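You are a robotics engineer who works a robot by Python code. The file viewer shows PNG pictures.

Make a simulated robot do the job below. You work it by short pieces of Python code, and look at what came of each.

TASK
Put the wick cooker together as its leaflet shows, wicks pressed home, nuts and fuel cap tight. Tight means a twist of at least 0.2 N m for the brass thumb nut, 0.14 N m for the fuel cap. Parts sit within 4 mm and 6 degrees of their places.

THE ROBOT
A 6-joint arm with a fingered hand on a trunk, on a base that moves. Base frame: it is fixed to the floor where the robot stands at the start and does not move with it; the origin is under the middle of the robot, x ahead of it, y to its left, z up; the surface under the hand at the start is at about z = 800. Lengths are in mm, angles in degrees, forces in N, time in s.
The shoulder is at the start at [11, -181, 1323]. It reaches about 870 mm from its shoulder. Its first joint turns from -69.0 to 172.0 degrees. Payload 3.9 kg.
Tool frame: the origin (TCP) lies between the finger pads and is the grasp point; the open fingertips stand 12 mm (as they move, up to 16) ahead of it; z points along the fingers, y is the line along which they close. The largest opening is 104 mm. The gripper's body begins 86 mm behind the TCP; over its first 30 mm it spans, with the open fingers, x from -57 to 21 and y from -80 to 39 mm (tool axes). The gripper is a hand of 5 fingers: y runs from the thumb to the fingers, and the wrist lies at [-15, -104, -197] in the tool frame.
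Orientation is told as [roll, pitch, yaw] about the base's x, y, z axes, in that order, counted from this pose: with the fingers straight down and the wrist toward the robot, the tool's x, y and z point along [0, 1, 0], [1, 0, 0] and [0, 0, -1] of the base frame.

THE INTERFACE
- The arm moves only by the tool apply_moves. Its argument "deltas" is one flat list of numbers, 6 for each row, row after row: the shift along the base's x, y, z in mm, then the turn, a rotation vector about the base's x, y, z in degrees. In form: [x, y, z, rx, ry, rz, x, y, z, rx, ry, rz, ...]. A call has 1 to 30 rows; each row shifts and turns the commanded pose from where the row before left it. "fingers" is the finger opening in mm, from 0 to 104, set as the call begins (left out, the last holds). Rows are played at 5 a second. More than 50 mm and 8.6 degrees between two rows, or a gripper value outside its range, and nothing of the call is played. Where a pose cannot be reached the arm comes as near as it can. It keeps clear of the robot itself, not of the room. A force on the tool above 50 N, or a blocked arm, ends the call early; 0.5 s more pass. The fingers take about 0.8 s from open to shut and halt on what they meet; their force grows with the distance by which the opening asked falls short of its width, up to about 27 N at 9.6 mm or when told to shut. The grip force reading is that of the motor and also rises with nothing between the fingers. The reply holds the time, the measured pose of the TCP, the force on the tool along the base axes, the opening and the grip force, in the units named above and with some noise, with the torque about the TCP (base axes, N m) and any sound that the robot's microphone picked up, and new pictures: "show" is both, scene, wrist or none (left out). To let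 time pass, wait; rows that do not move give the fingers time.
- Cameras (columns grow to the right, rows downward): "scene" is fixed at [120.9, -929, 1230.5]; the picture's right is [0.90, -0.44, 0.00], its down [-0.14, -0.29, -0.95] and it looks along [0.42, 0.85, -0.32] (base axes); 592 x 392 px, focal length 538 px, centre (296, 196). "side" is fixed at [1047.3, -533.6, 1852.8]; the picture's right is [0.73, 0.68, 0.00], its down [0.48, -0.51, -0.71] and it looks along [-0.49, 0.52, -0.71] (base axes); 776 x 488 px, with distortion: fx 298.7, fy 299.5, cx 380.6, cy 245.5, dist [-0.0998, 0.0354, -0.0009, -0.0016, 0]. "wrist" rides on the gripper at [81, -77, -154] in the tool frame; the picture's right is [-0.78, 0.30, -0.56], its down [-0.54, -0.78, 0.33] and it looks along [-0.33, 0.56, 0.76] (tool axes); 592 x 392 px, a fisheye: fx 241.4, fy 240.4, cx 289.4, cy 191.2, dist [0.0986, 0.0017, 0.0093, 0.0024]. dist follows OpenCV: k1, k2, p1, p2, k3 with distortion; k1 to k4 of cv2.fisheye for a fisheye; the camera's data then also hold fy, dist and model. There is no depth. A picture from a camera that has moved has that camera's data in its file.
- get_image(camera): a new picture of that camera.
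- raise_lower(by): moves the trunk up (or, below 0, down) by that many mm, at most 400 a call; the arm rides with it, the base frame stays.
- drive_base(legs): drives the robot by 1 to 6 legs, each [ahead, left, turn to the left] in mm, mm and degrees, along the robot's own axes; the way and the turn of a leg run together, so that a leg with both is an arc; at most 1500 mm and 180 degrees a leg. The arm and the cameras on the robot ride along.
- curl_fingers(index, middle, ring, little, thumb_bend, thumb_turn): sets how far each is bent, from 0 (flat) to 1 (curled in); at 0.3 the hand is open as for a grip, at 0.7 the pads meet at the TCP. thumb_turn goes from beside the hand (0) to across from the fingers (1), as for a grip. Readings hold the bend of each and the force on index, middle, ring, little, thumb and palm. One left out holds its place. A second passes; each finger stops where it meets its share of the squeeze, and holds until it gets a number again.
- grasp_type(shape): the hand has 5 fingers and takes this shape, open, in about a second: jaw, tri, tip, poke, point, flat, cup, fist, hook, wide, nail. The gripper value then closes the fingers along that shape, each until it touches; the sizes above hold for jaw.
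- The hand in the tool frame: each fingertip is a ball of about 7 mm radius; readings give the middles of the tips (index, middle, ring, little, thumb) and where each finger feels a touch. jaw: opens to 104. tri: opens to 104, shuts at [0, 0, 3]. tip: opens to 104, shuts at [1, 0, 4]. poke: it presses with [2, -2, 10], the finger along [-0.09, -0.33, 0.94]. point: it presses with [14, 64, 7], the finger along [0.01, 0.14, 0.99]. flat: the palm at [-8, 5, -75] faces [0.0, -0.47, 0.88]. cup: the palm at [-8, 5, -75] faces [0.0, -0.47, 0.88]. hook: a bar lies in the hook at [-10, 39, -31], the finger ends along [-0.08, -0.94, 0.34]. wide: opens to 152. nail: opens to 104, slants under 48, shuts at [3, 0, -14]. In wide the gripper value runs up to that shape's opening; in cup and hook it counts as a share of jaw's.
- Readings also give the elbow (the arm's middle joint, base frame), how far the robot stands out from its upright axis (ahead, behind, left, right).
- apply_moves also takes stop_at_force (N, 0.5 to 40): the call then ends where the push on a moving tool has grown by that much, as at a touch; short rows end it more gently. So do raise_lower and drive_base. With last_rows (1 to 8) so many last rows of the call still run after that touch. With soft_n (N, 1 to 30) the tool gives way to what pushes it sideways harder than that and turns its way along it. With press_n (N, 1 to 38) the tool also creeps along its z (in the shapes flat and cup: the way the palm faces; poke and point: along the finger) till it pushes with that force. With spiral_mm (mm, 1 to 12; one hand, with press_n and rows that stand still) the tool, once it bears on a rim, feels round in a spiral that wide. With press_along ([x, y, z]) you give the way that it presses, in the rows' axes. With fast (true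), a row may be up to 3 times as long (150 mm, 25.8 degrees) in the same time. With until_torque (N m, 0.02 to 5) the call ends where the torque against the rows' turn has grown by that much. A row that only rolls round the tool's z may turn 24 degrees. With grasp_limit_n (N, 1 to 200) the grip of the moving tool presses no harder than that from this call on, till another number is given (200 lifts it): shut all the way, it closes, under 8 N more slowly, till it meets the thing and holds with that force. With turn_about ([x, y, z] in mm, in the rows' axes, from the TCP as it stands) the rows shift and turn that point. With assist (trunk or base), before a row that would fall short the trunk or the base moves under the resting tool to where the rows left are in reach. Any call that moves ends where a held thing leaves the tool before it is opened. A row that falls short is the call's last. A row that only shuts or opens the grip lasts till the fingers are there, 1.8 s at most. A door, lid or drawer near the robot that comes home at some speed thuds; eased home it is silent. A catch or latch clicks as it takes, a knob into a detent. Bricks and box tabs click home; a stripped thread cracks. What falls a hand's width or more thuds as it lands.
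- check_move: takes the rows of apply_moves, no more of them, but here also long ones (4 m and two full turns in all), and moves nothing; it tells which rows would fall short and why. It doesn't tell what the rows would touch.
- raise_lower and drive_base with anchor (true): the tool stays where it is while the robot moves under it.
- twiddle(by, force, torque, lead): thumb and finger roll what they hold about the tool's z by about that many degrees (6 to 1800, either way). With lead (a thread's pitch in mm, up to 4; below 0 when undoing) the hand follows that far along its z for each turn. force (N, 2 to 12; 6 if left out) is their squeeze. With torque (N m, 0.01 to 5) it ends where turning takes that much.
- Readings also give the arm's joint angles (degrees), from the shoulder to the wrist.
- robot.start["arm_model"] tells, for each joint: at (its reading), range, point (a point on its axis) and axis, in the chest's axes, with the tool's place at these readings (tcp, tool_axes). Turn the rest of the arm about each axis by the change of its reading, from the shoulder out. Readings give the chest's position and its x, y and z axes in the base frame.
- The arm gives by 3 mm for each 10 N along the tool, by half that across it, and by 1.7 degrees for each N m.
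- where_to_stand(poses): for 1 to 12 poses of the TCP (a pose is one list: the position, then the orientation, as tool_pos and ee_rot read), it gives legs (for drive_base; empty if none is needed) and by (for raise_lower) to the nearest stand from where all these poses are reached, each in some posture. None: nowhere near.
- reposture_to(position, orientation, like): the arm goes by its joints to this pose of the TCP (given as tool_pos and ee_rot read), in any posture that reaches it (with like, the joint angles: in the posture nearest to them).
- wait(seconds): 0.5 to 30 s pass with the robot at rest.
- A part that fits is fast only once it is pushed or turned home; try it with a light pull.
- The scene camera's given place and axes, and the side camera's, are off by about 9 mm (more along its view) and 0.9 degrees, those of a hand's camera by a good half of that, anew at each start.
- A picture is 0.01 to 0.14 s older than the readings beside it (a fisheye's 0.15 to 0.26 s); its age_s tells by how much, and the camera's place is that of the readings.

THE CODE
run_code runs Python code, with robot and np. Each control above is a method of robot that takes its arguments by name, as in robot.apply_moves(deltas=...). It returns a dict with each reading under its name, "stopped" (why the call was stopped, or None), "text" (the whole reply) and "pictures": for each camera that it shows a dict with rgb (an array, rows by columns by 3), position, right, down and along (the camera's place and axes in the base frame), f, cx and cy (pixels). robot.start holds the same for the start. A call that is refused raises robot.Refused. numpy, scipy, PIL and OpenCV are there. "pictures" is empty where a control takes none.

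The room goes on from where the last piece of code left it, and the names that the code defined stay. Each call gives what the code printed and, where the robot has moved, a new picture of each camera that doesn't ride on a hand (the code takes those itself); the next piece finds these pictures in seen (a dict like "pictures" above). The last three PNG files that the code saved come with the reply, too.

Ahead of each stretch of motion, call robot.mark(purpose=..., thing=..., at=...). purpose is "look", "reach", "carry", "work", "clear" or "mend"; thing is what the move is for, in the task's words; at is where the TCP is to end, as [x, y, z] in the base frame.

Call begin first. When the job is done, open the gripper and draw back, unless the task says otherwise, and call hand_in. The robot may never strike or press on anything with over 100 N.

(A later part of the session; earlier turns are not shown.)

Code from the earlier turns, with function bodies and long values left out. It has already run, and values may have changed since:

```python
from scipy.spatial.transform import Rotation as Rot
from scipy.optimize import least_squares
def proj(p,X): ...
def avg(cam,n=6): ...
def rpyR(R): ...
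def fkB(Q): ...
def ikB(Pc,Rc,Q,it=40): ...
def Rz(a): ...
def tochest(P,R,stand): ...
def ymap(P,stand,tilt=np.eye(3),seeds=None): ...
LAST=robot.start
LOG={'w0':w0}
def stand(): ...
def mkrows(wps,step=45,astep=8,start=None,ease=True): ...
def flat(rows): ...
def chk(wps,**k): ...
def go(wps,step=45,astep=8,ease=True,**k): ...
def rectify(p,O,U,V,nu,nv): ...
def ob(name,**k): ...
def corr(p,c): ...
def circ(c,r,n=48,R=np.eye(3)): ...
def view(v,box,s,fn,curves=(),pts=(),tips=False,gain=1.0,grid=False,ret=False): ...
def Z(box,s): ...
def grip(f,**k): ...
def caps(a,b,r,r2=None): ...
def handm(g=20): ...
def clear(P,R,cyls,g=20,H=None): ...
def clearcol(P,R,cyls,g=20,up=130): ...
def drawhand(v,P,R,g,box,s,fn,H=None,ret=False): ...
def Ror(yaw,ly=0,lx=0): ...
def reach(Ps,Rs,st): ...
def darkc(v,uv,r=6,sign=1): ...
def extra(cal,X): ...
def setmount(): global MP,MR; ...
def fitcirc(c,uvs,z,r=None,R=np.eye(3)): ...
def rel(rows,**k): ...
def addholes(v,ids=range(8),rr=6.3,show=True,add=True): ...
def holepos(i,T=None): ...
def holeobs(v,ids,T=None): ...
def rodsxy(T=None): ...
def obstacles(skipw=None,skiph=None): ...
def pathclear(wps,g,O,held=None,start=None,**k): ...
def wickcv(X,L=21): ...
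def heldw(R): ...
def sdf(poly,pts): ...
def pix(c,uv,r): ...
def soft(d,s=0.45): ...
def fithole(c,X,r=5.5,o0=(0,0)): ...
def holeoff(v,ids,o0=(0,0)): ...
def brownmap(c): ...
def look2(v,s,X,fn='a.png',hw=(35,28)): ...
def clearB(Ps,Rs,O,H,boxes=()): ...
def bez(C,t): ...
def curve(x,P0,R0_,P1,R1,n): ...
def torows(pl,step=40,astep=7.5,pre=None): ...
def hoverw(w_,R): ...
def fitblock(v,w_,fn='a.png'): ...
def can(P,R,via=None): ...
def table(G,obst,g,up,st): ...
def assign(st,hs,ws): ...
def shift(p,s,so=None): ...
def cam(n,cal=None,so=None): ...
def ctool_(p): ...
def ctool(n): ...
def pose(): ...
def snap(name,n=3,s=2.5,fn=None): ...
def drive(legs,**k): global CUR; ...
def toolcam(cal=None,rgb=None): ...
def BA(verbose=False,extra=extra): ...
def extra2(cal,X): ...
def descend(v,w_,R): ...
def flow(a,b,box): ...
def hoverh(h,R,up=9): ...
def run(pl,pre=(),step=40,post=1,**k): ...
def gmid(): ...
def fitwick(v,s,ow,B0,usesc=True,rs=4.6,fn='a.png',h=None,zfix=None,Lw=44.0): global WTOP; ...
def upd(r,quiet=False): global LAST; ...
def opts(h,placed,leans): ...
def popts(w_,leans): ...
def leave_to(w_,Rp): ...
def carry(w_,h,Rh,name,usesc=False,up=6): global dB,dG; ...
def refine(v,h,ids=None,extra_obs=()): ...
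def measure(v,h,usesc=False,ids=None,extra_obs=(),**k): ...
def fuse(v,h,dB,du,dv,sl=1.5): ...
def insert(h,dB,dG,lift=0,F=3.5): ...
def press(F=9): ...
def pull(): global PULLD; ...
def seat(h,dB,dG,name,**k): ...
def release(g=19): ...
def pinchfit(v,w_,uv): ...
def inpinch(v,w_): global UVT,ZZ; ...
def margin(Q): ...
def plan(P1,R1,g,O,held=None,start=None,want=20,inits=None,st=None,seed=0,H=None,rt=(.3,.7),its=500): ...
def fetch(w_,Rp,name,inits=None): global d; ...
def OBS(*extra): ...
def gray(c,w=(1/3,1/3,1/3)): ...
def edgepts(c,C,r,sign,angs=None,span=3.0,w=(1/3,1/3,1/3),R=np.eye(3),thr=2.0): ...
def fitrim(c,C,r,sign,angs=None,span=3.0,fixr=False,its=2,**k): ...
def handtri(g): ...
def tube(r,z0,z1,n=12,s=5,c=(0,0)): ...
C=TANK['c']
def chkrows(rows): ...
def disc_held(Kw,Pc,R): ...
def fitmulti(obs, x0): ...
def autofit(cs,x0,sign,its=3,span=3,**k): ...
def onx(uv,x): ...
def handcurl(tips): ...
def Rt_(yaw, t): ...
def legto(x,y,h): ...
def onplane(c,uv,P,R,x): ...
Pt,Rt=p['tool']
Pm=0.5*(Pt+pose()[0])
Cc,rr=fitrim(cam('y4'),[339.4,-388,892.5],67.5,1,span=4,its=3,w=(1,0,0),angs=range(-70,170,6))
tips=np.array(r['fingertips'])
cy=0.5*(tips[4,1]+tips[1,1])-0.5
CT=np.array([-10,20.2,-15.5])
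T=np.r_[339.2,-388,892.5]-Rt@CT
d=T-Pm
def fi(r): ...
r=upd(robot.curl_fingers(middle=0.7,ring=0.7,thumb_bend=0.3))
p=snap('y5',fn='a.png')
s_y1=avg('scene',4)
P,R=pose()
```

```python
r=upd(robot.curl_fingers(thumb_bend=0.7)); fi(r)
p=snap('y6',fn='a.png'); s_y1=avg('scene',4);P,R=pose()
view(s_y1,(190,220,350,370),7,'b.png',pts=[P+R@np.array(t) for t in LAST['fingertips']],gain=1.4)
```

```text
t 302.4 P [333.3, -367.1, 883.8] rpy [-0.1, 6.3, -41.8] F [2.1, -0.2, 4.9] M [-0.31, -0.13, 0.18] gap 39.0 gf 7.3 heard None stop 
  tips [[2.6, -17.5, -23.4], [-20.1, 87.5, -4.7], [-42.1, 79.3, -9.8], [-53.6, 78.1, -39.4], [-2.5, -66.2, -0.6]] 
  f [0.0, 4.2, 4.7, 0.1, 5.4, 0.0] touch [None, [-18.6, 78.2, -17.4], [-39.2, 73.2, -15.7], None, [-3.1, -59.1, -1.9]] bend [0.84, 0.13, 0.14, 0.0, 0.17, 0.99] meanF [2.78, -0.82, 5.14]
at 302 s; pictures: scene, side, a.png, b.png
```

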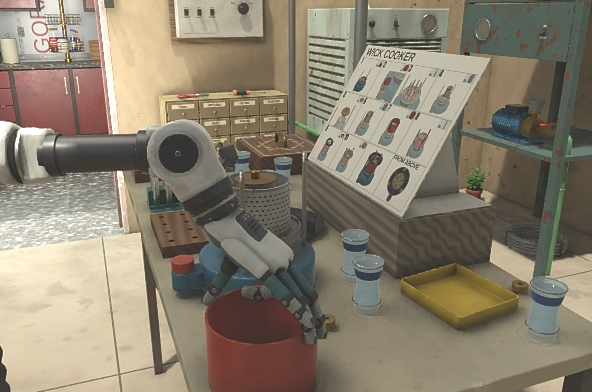

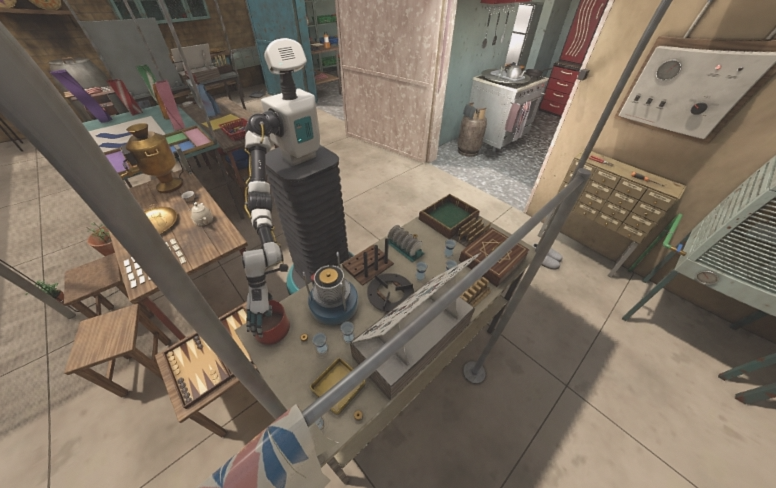

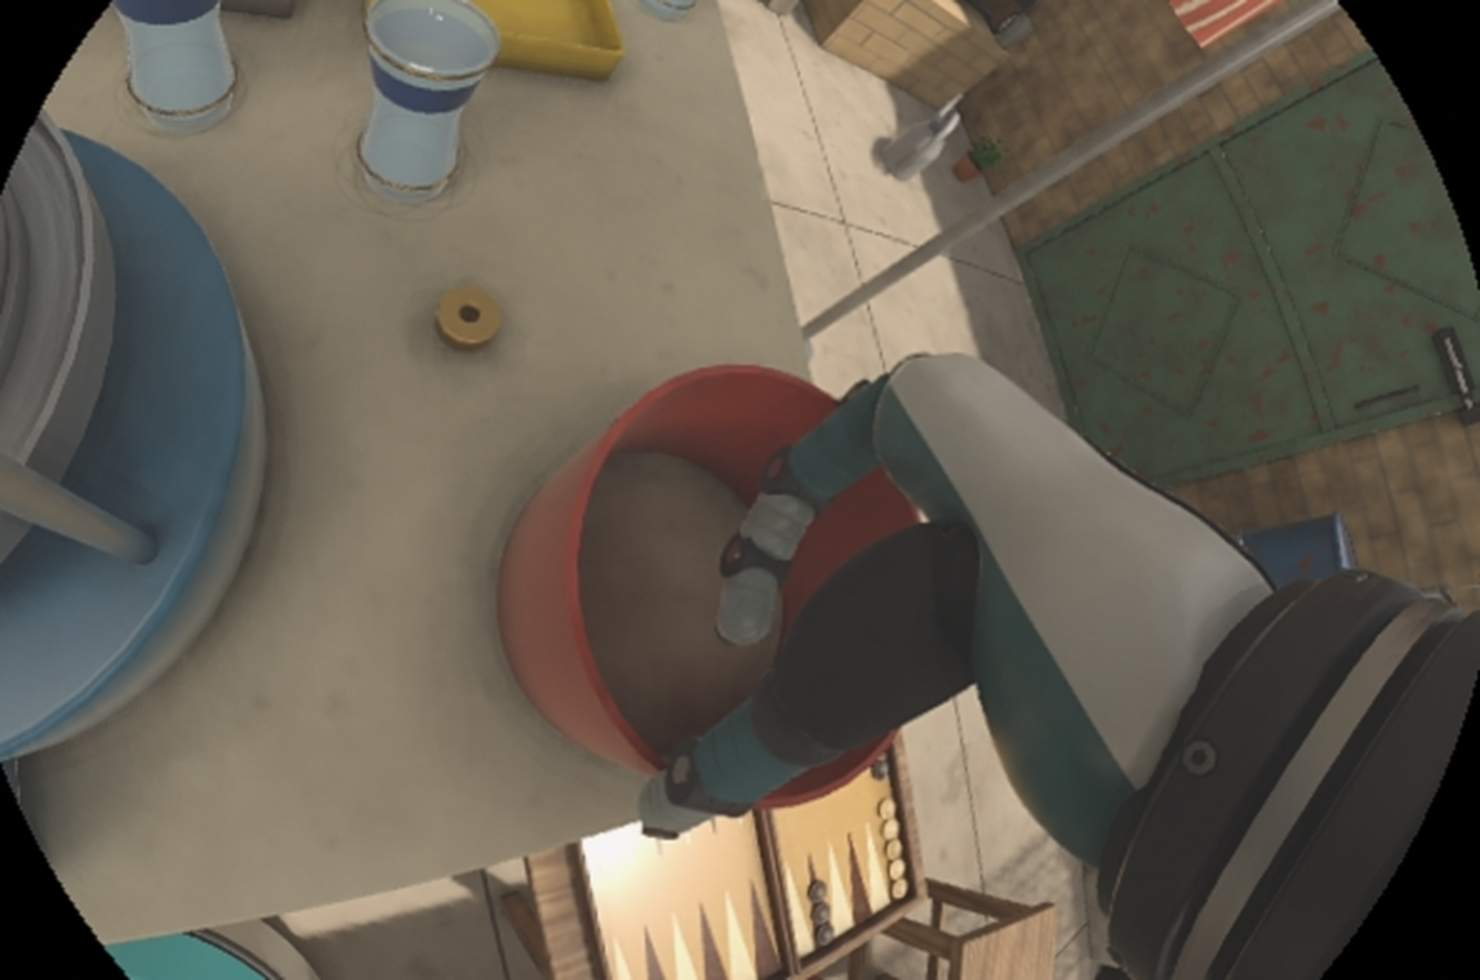

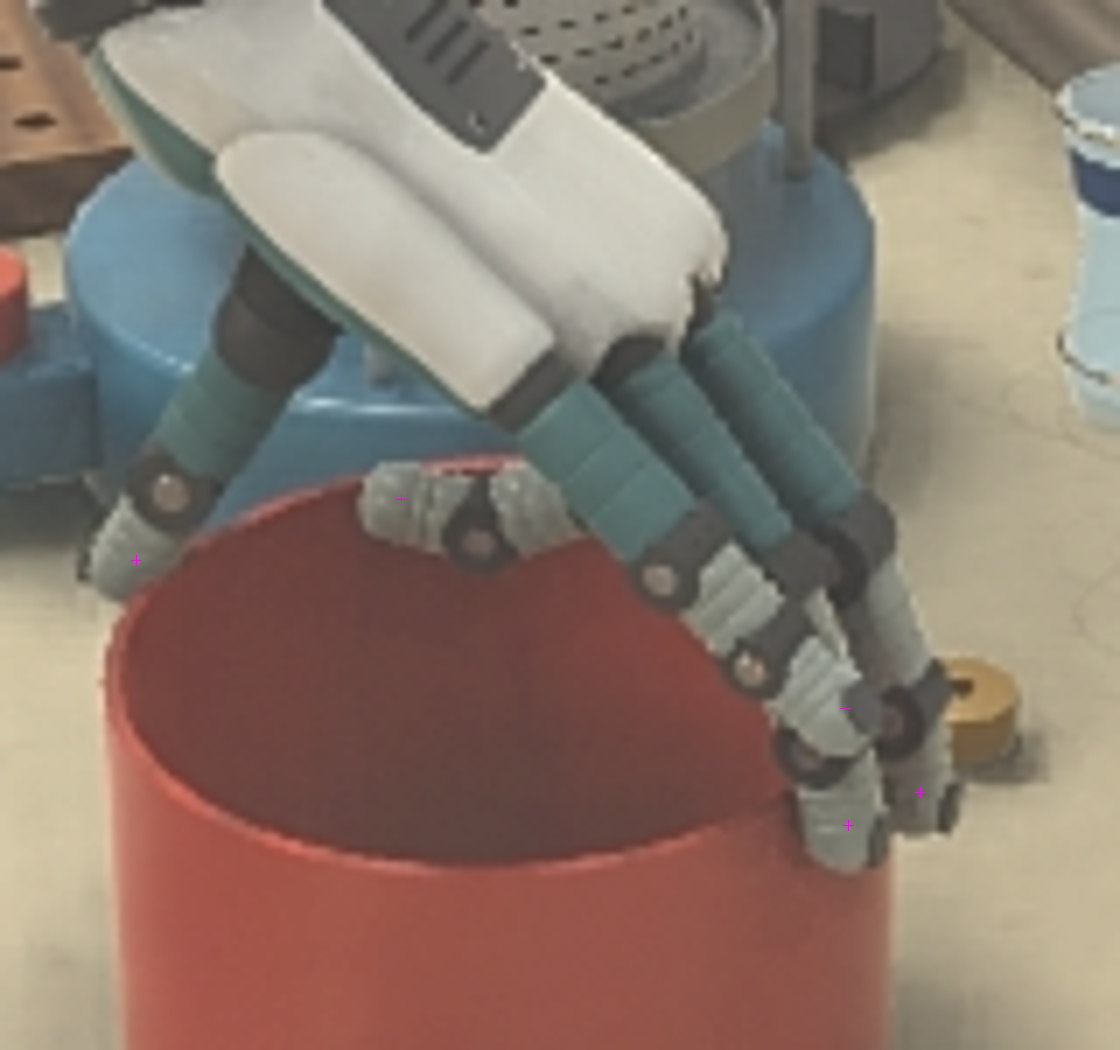

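```python
robot.mark(purpose='mend',thing='red casing',at=[326,-362,878])
r=upd(robot.curl_fingers(middle=0.0,ring=0.0,thumb_bend=0.26)); fi(r)
r=rel([[0,0,0]]*3,grasp_limit_n=24); fi(r)
p=snap('y7'); Pt,Rt=p['tool']; s_y1=avg('scene',6)
Cc,rr=fitrim(cam('y7'),[330,-387,892.5],67.5,1,span=7,its=4,w=(1,0,0),angs=range(-10,130,5)); print(Rt.T@(Cc-Pt))
Cs,rr=fitrim(cam(s_y1),[330,-387,892.5],67.2,1,span=5,its=4,w=(1,0,0),angs=range(140,300,6),fixr=True); print(Rt.T@(Cs-Pt))
view('y7',(180,125,380,335),5,'a.png',curves=[circ(Cs,67.5),circ(Cs,70.5),circ([*Cs[:2],801],70.5)],gain=1.3,tips=True)
view(s_y1,(190,220,350,370),7,'b.png',curves=[circ(Cs,67.5)],pts=[Pt+Rt@np.array(t) for t in LAST['fingertips']],gain=1.4)
```

```text
t 303.6 P [329.9, -366.6, 879.9] rpy [0.1, 7.0, -42.2] F [-0.4, 1.7, 1.3] M [0.0, 0.02, -0.01] gap 41.3 gf 0.4 heard None stop 
  tips [[3.4, -17.6, -34.5], [-20.8, 103.5, -18.5], [-44.9, 95.3, -24.3], [-55.0, 78.3, -39.1], [-4.3, -61.8, 0.2]] 
  f [0.0, 0.1, 0.0, 0.0, 1.5, 0.0] touch [None, None, None, None, [-4.1, -53.1, -5.1]] bend [0.88, 0.01, 0.0, 0.0, 0.14, 1.0] meanF [-0.3, 0.78, 1.75]
t 304.7 P [329.9, -366.8, 879.9] rpy [0.1, 6.9, -42.2] F [-0.7, 0.2, 0.8] M [0.01, 0.03, 0.02] gap 52.6 gf 0.4 heard None stop 
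  tips [[4.5, -13.9, -47.7], [-20.8, 103.5, -18.5], [-44.9, 95.3, -24.3], [-54.0, 77.7, -36.8], [-0.2, -59.7, 0.7]] 
  f [0.1, 0.1, 0.0, 0.1, 1.0, 0.1] touch [None, None, None, None, [0.1, -50.8, -4.9]] bend [0.94, 0.01, 0.0, 0.0, 0.33, 1.0] meanF [-0.88, 0.52, 0.76]
rim [ 336.1 -387.7  892.5] r 67.34 n 27 mad 0.08
[-12.3  17.5 -14.6]
rim [ 336.2 -389.4  892.5] r 67.20 n 24 mad 0.16
[-13.5  18.8 -14.7]
at 305 s; pictures: scene, side, a.png, b.png
```

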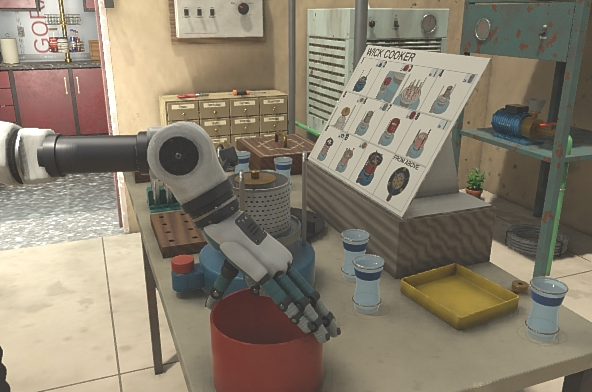

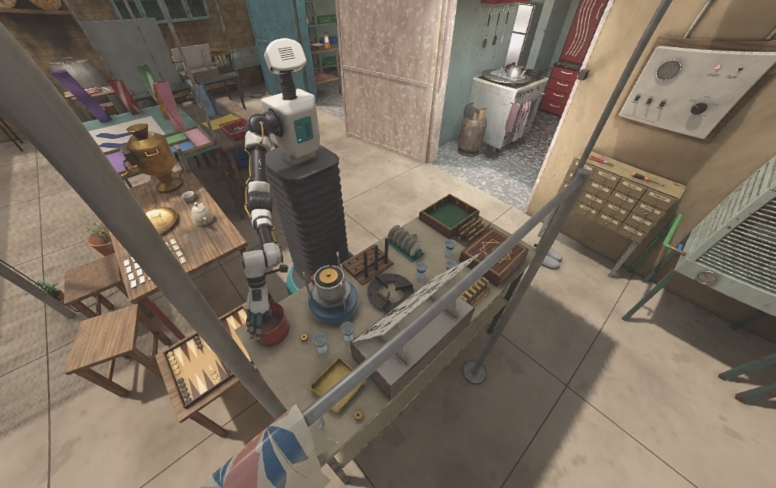

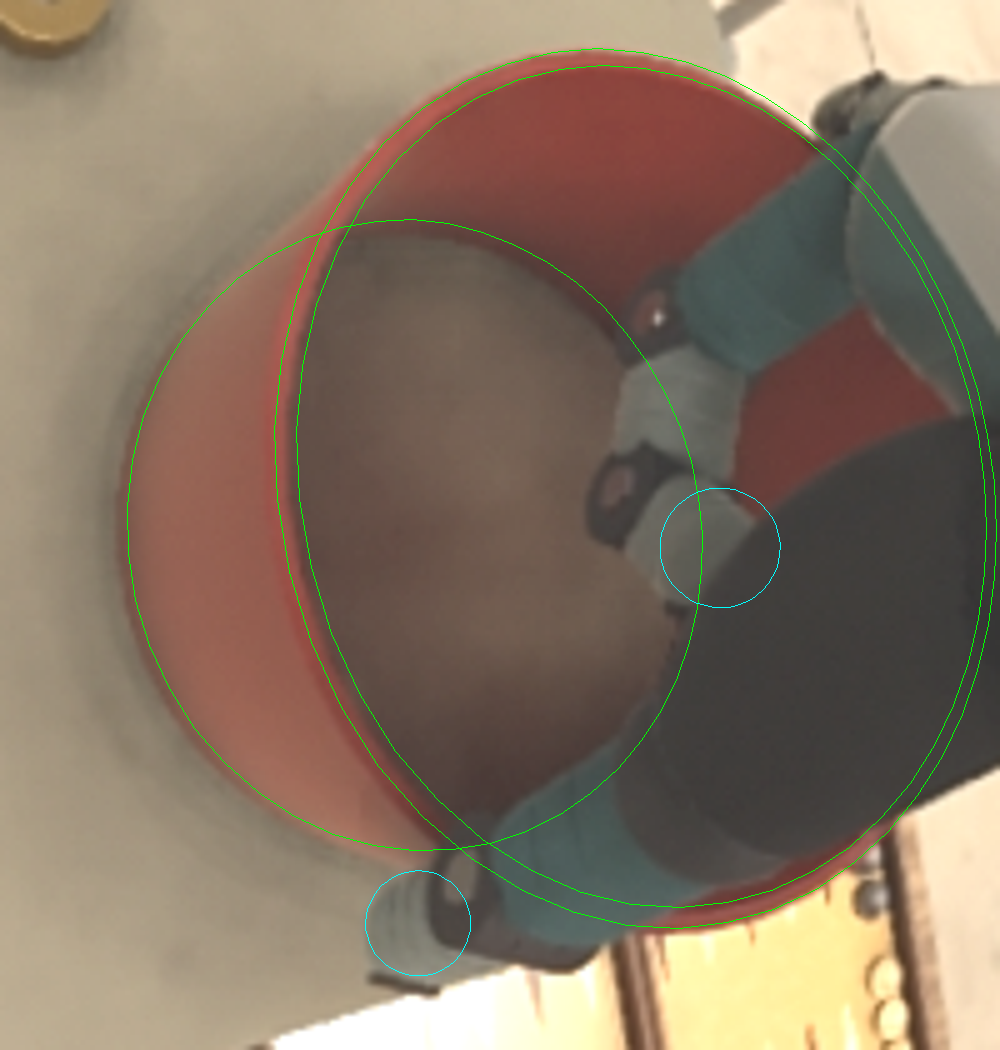

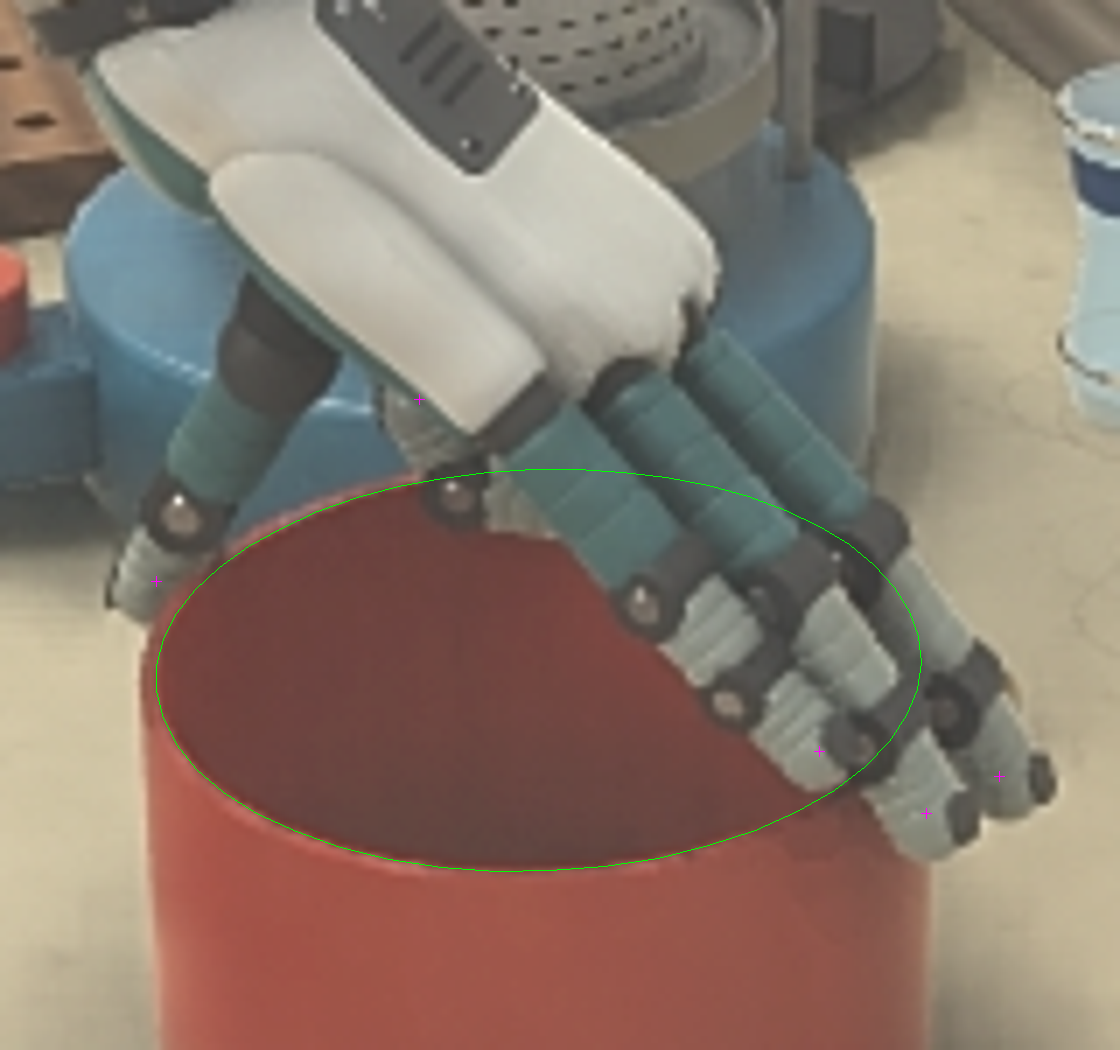

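```python
r=upd(robot.curl_fingers(middle=0.7,ring=0.7,thumb_bend=0.7)); fi(r)
p=snap('y8',fn='a.png'); s_y1=avg('scene',4);P,R=pose()
view(s_y1,(190,220,350,370),7,'b.png',pts=[P+R@np.array(t) for t in LAST['fingertips']],gain=1.4)
```

```text
t 306.0 P [333.4, -366.4, 883.7] rpy [0.0, 5.9, -41.9] F [2.3, 0.5, 4.3] M [-0.35, -0.19, 0.05] gap 66.2 gf 12.2 heard None stop 
  tips [[5.9, -4.5, -58.2], [-19.6, 88.8, -6.2], [-38.4, 85.0, -11.0], [-53.8, 75.8, -36.7], [-0.4, -61.9, 0.2]] 
  f [0.1, 9.8, 4.8, 0.0, 10.5, 0.1] touch [None, [-18.2, 80.2, -16.9], [-36.3, 77.0, -16.3], None, [-0.8, -55.3, -3.2]] bend [1.0, 0.12, 0.11, 0.0, 0.0, 1.0] meanF [0.8, -0.26, 3.52]
at 306 s; pictures: scene, side, a.png, b.png
```

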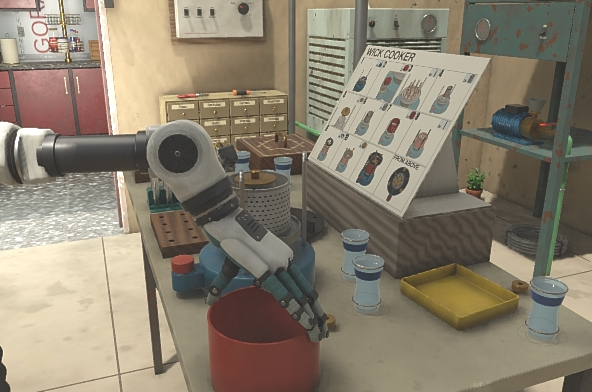

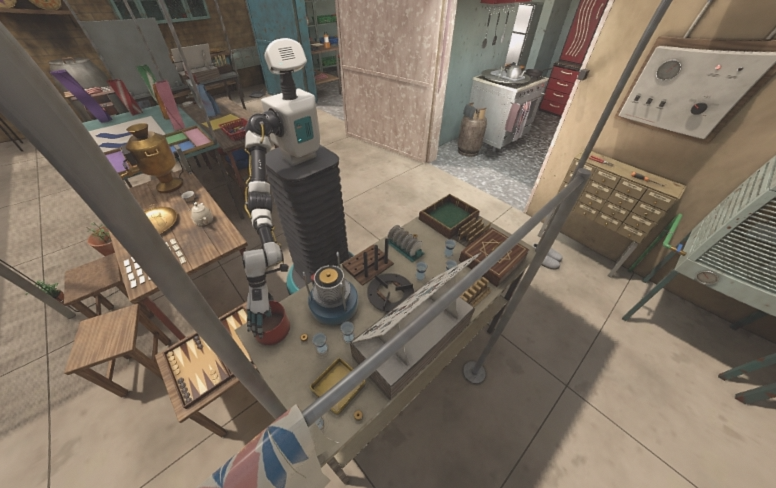

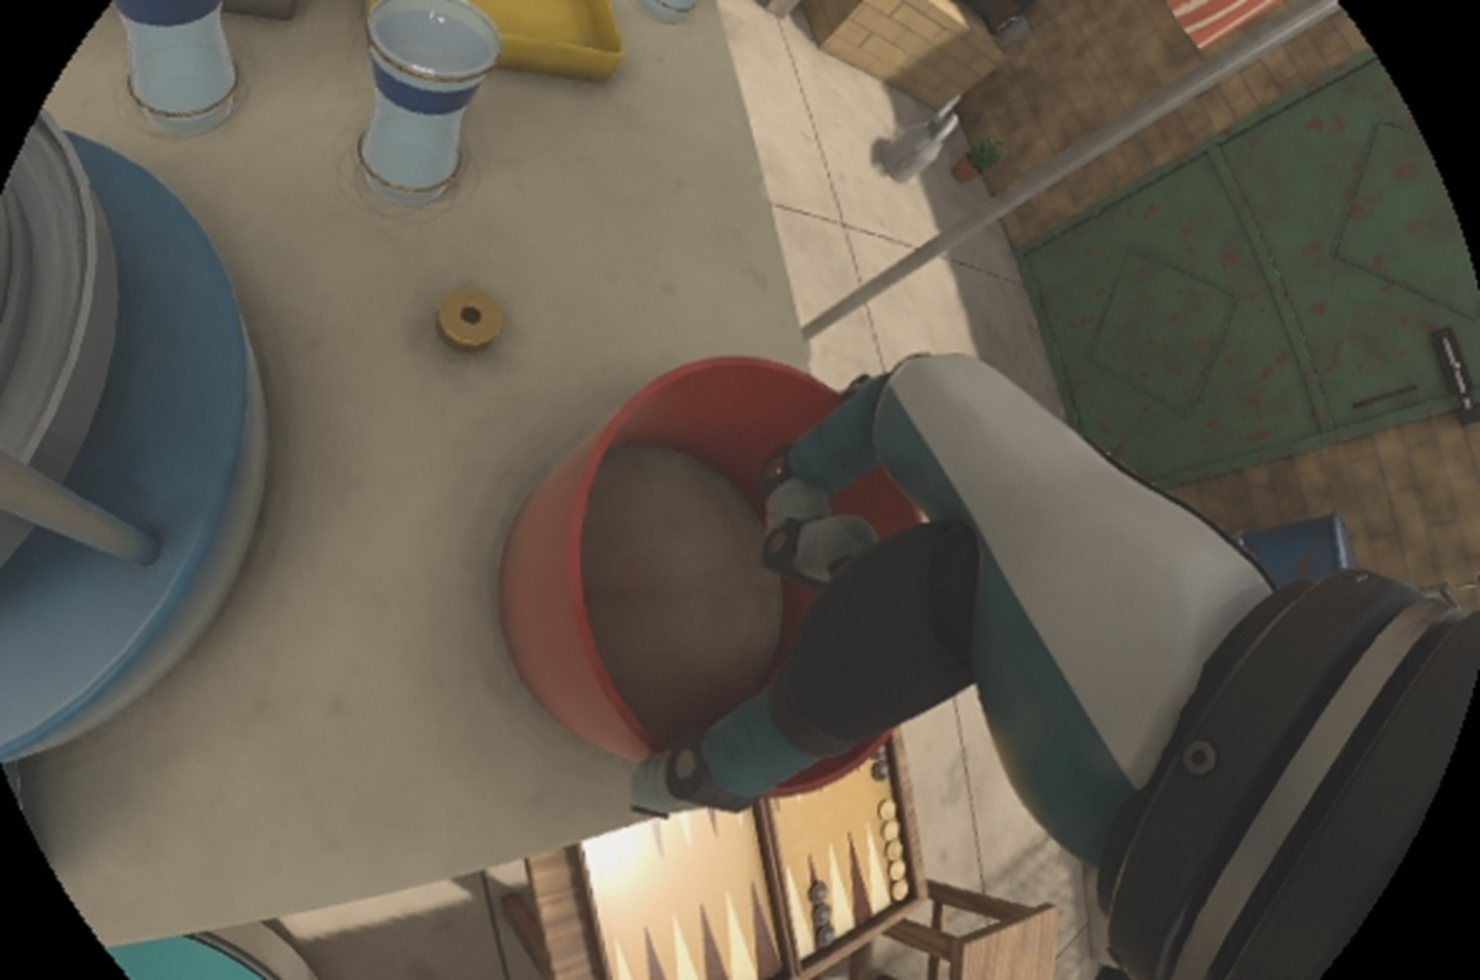

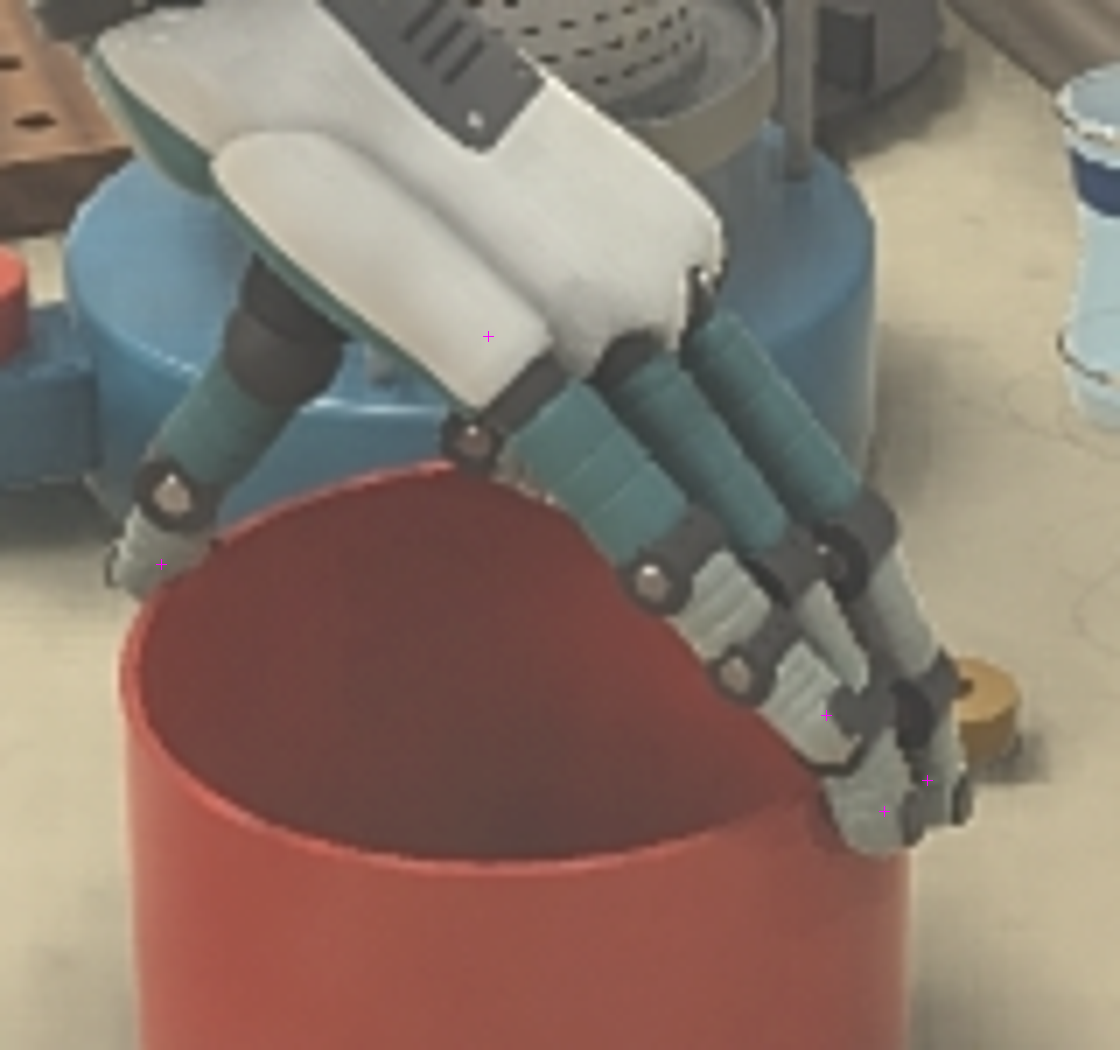

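```python
robot.mark(purpose='carry',thing='red casing',at=[420,-122,984])
P0,R0_=pose(); rv=Rot.from_matrix(Rt_(-42.2,5.4)@Rt_(-42.2,7).T).as_rotvec(degrees=True)
r=rel([[0,0,5,*(rv*.5)],[0,0,7,*(rv*.5)],[0,0,6],[0,0,0],[0,0,0]]); fi(r)
p=snap('y9'); s_y2=avg('scene',6); Pt,Rt=p['tool']
tch=[np.array(t) for t in r['touch'] if t is not None]; print([(Pt+Rt@t).round(1) for t in tch])
view('y9',(180,125,380,335),5,'a.png',gain=1.3,tips=True)
view(s_y2,(190,220,350,392),6,'b.png',gain=1.4)
```

```text
t 307.1 P [331.4, -366.8, 897.0] rpy [0.1, 5.5, -41.9] F [0.2, 0.3, -1.7] M [0.05, -0.05, 0.0] gap 66.2 gf 11.5 heard None stop 
  tips [[5.9, -4.5, -58.2], [-19.7, 87.8, -4.1], [-36.1, 83.9, -11.8], [-54.8, 77.0, -37.1], [-2.1, -62.8, -0.9]] 
  f [0.1, 8.6, 3.8, 0.0, 11.0, 0.0] touch [None, [-18.9, 79.9, -15.5], [-34.1, 78.0, -16.4], None, [-2.1, -56.5, -2.9]] bend [1.0, 0.12, 0.11, 0.0, 0.0, 1.0] meanF [-0.45, 0.07, -2.19]
[array([ 378.6, -433.8,  904.9]), array([ 367.1, -443.9,  906. ]), array([ 288. , -329.7,  905.3])]
at 307 s; pictures: scene, side, a.png, b.png
```

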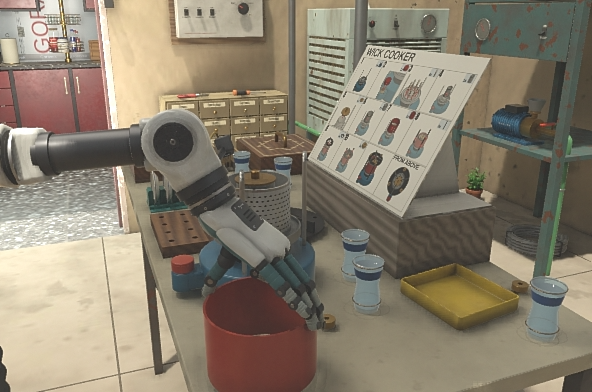

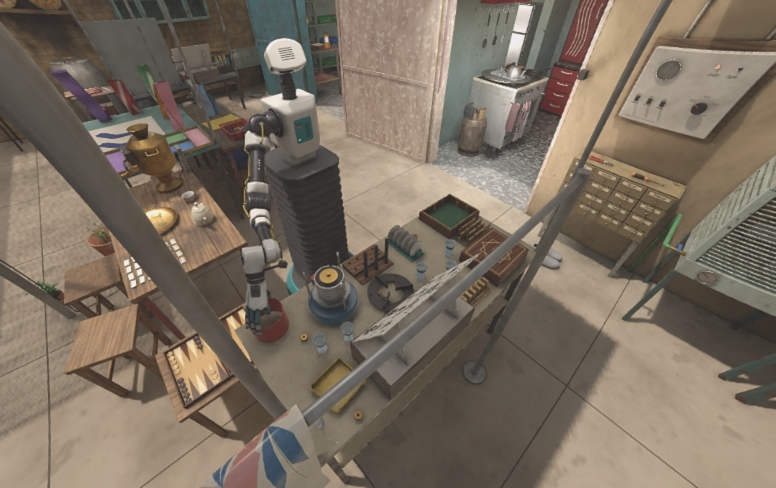

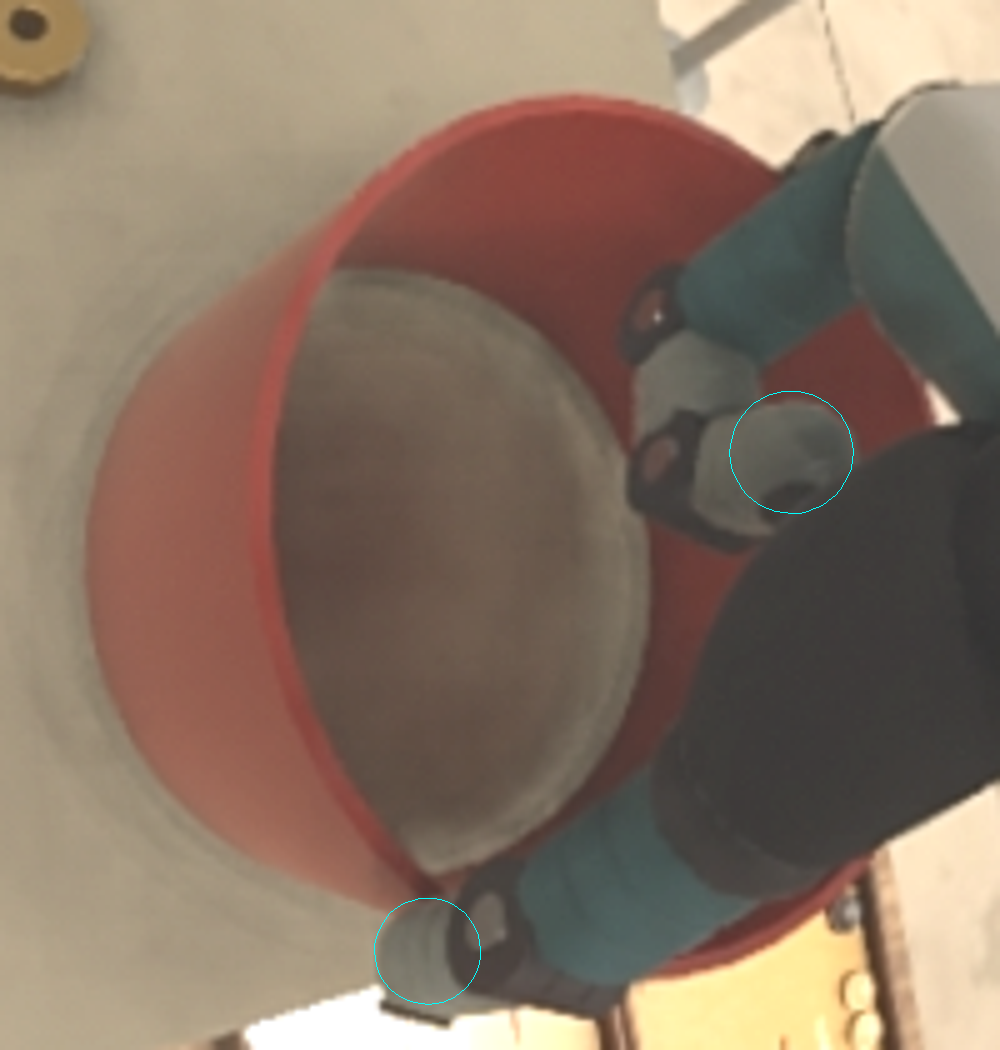

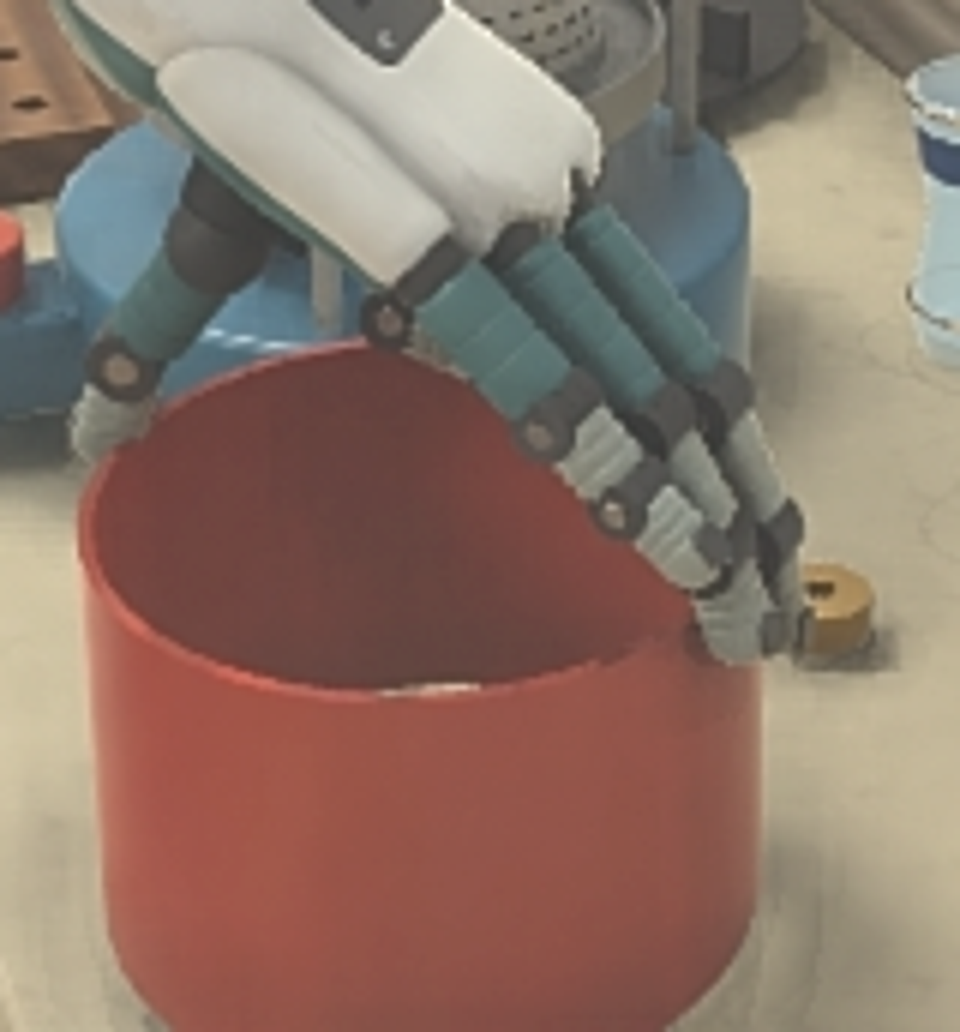

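```python
def cylR(x): return Rot.from_rotvec([x[3],x[4],0],degrees=True).as_matrix()
def fitcyl(specs,x0,its=3,span=4,prior=None):
    # specs: (cam, dz, r, sign, angs, w); x = top centre xyz, tilt rx, ry
    x=np.array(x0,float)
    for it in range(its):
        obs=[]
        for c,dz,r_,sg,an,w in specs:
            R=cylR(x); E=edgepts(c,x[:3]+R@[0,0,dz],r_,sg,an,span if it==0 else 1.6,w=w,R=R,thr=2.5)
            obs.append((c,dz,r_,[e for e in E if 2<e[1][0]<590 and 2<e[1][1]<389]))
        def f(y):
            R=cylR(y); out=[]
            for c,dz,r_,E in obs:
                if not E: continue
                a=np.radians([e[0] for e in E]); uv=np.array([e[1] for e in E]); U=np.c_[np.cos(a),np.sin(a),0*a]; Tt=np.c_[-np.sin(a),np.cos(a),0*a]
                X=y[:3]+(U*r_+[0,0,dz])@R.T; p0=proj(c,X); t=proj(c,X+Tt@R.T*0.2)-p0; t/=np.linalg.norm(t,axis=1)[:,None]; d=uv-p0; out.append(d[:,0]*t[:,1]-d[:,1]*t[:,0])
            return np.concatenate(out)
        s=least_squares(f,x,loss='soft_l1',f_scale=0.3); x=s.x
    print('cyl',x.round(2),'n',[len(o[3]) for o in obs],'mad %.2f'%np.median(np.abs(s.fun))); return x
RG_=(1,-1,0)
def casspec(v,yaw=-42):
    c=cam(v); o=yaw+42
    return [(c,0,67.5,1,np.arange(-10,40,5)+o,(1,0,0)),(c,0,67.5,1,np.arange(40,120,5)+o,RG_),(c,0,70.5,-1,np.arange(-20,25,5)+o,RG_),(c,-91.5,70.5,-1,np.arange(35,140,6)+o,RG_),(c,-91.5,67.5,1,np.arange(-130,-10,6)+o,RG_)]
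def cylcur(x): R=cylR(x); return [circ(x[:3],67.5,R=R),circ(x[:3],70.5,R=R),circ(x[:3]+R@[0,0,-91.5],70.5,R=R),circ(x[:3]+R@[0,0,-91.5],67.5,R=R)]
x1=fitcyl(casspec('y9'),[331,-385,905.5,0,0],span=6,its=4)
r=upd(robot.wait(seconds=1.5)); fi(r)
p=snap('y10'); x2=fitcyl(casspec('y10'),x1)
for v,x in(('y9',x1),('y10',x2)): Pt,Rt=LOG[v]['tool']; print(Rt.T@(x[:3]-Pt),Rt.T@cylR(x)[:,2])
view('y10',(180,125,380,335),5,'a.png',curves=cylcur(x2),gain=1.3)
view(avg('scene',4),(190,220,350,392),6,'b.png',curves=cylcur(x2),gain=1.4)
```

```text
cyl [ 330.3 -384.1  905.9    1.8   -1.5] n [10, 16, 9, 18, 17] mad 0.10
t 308.6 P [331.5, -366.9, 897.1] rpy [0.1, 5.4, -41.9] F [0.5, 0.1, -2.0] M [0.05, -0.01, -0.04] gap 66.2 gf 11.5 heard None stop 
  tips [[5.9, -4.5, -58.2], [-19.7, 87.8, -4.1], [-36.1, 83.9, -11.8], [-54.8, 77.0, -37.1], [-2.1, -62.8, -0.9]] 
  f [0.1, 8.5, 3.8, 0.0, 11.0, 0.0] touch [None, [-18.9, 80.2, -15.9], [-34.1, 78.6, -14.8], None, [-1.8, -57.1, -3.3]] bend [1.0, 0.12, 0.11, 0.0, 0.0, 1.0] meanF [-0.15, 0.17, -2.21]
cyl [ 330.4 -384.2  905.9    1.6   -1.3] n [10, 16, 9, 18, 17] mad 0.10
[-14.2  10.9 -10. ] [-0.  -0.1 -1. ]
[-14.2  10.9  -9.8] [-0.  -0.1 -1. ]
at 309 s; pictures: scene, side, a.png, b.png
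```

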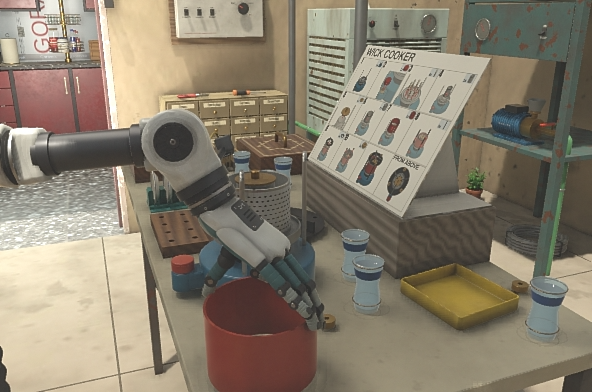

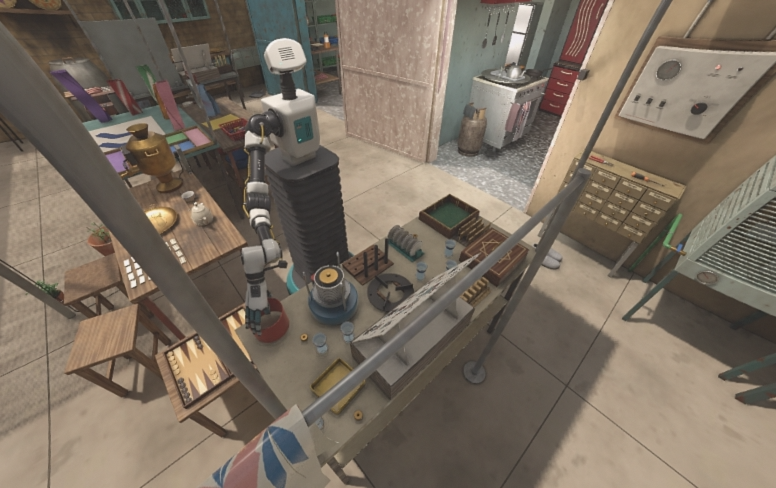

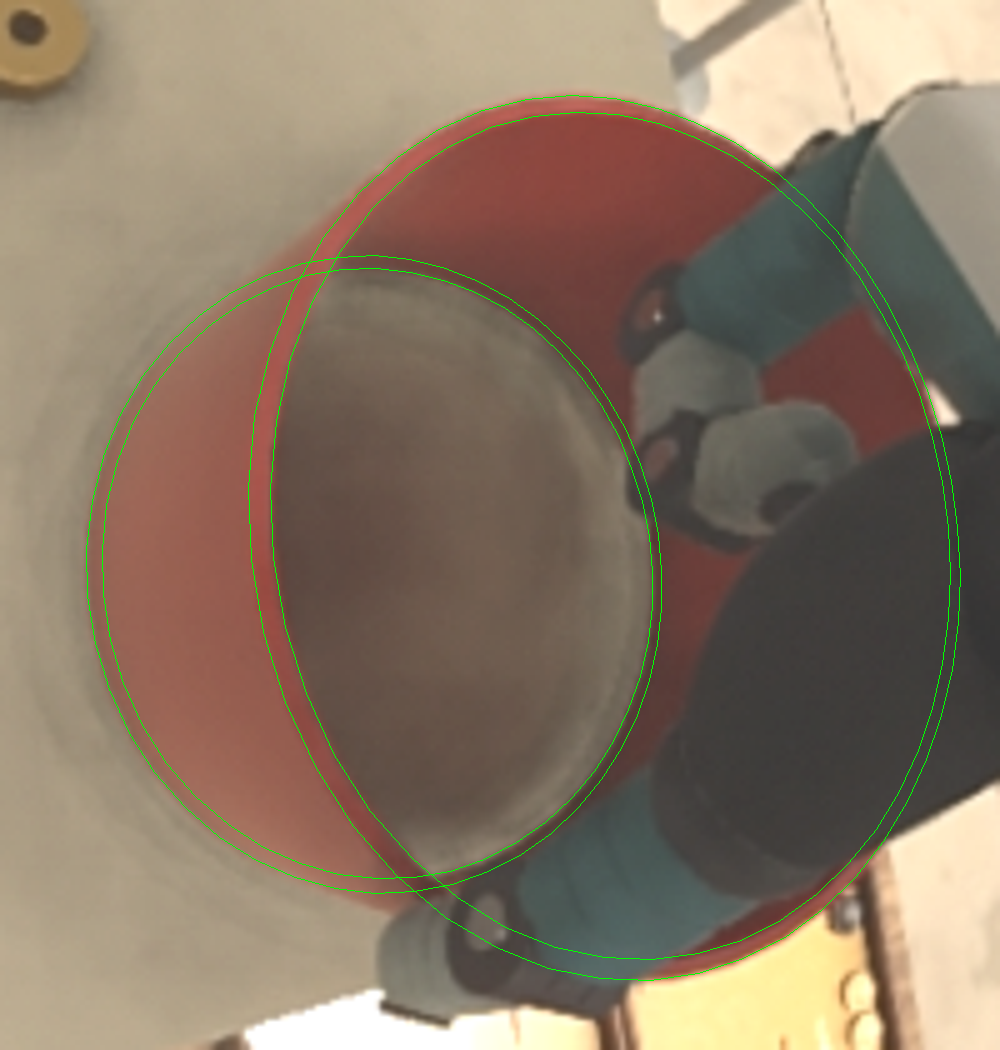

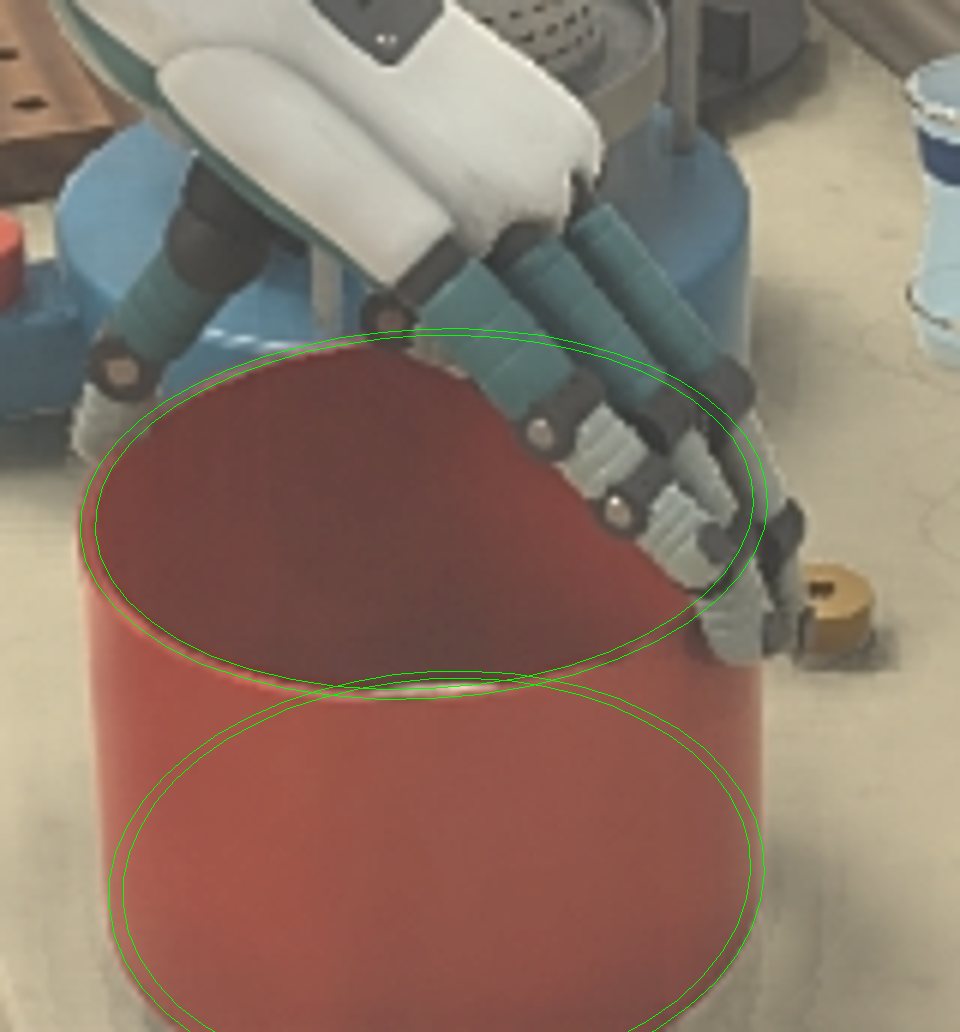

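```python
x0=fitcyl(casspec('y8'),[332,-386,892.5,0,0],span=6,its=4); x00=fitcyl(casspec('y7'),[336,-388,892.5,0,0],span=6,its=4)
Pt,Rt=LOG['y10']['tool']; bias=np.r_[0,0,0,x00[3:]]*0.7; xc=x2-bias; print(xc)
CT=Rt.T@(xc[:3]-Pt); Rlev=cylR(xc).T@Rt
def handcas(tips):
    H=handcurl([[6,20,-38]]+list(tips[1:])); return H
HC=handcas(LAST['fingertips'])
for dy in (4,9,14,19,24):
    R=Rz(dy)@Rlev; P=np.r_[C,992.5]-R@CT
    print(dy,rpyR(R).round(1),clearB(P[None],R[None],rodsxy(),HC).round(),reach([P,P+[0,0,136]],[R,R],stand())[0])
```

```text
cyl [ 334.1 -383.8  892.5    0.1   -0.1] n [10, 16, 9, 18, 13] mad 0.10
cyl [ 336.  -387.8  892.5    0.2    0. ] n [10, 16, 9, 18, 7] mad 0.10
[ 330.4 -384.2  905.9    1.5   -1.3]
4 [ -1.9   5.4 -38.1] [14.] [16.5 17.3]
9 [ -1.9   5.4 -33.1] [19.] [17.  17.3]
14 [ -1.9   5.4 -28.1] [20.] [17.6 17.3]
19 [ -1.9   5.4 -23.1] [15.] [18.4 17.1]
24 [ -1.9   5.4 -18.1] [8.] [19.2 16.9]
at 309 s; pictures: none, as the robot has not moved
```

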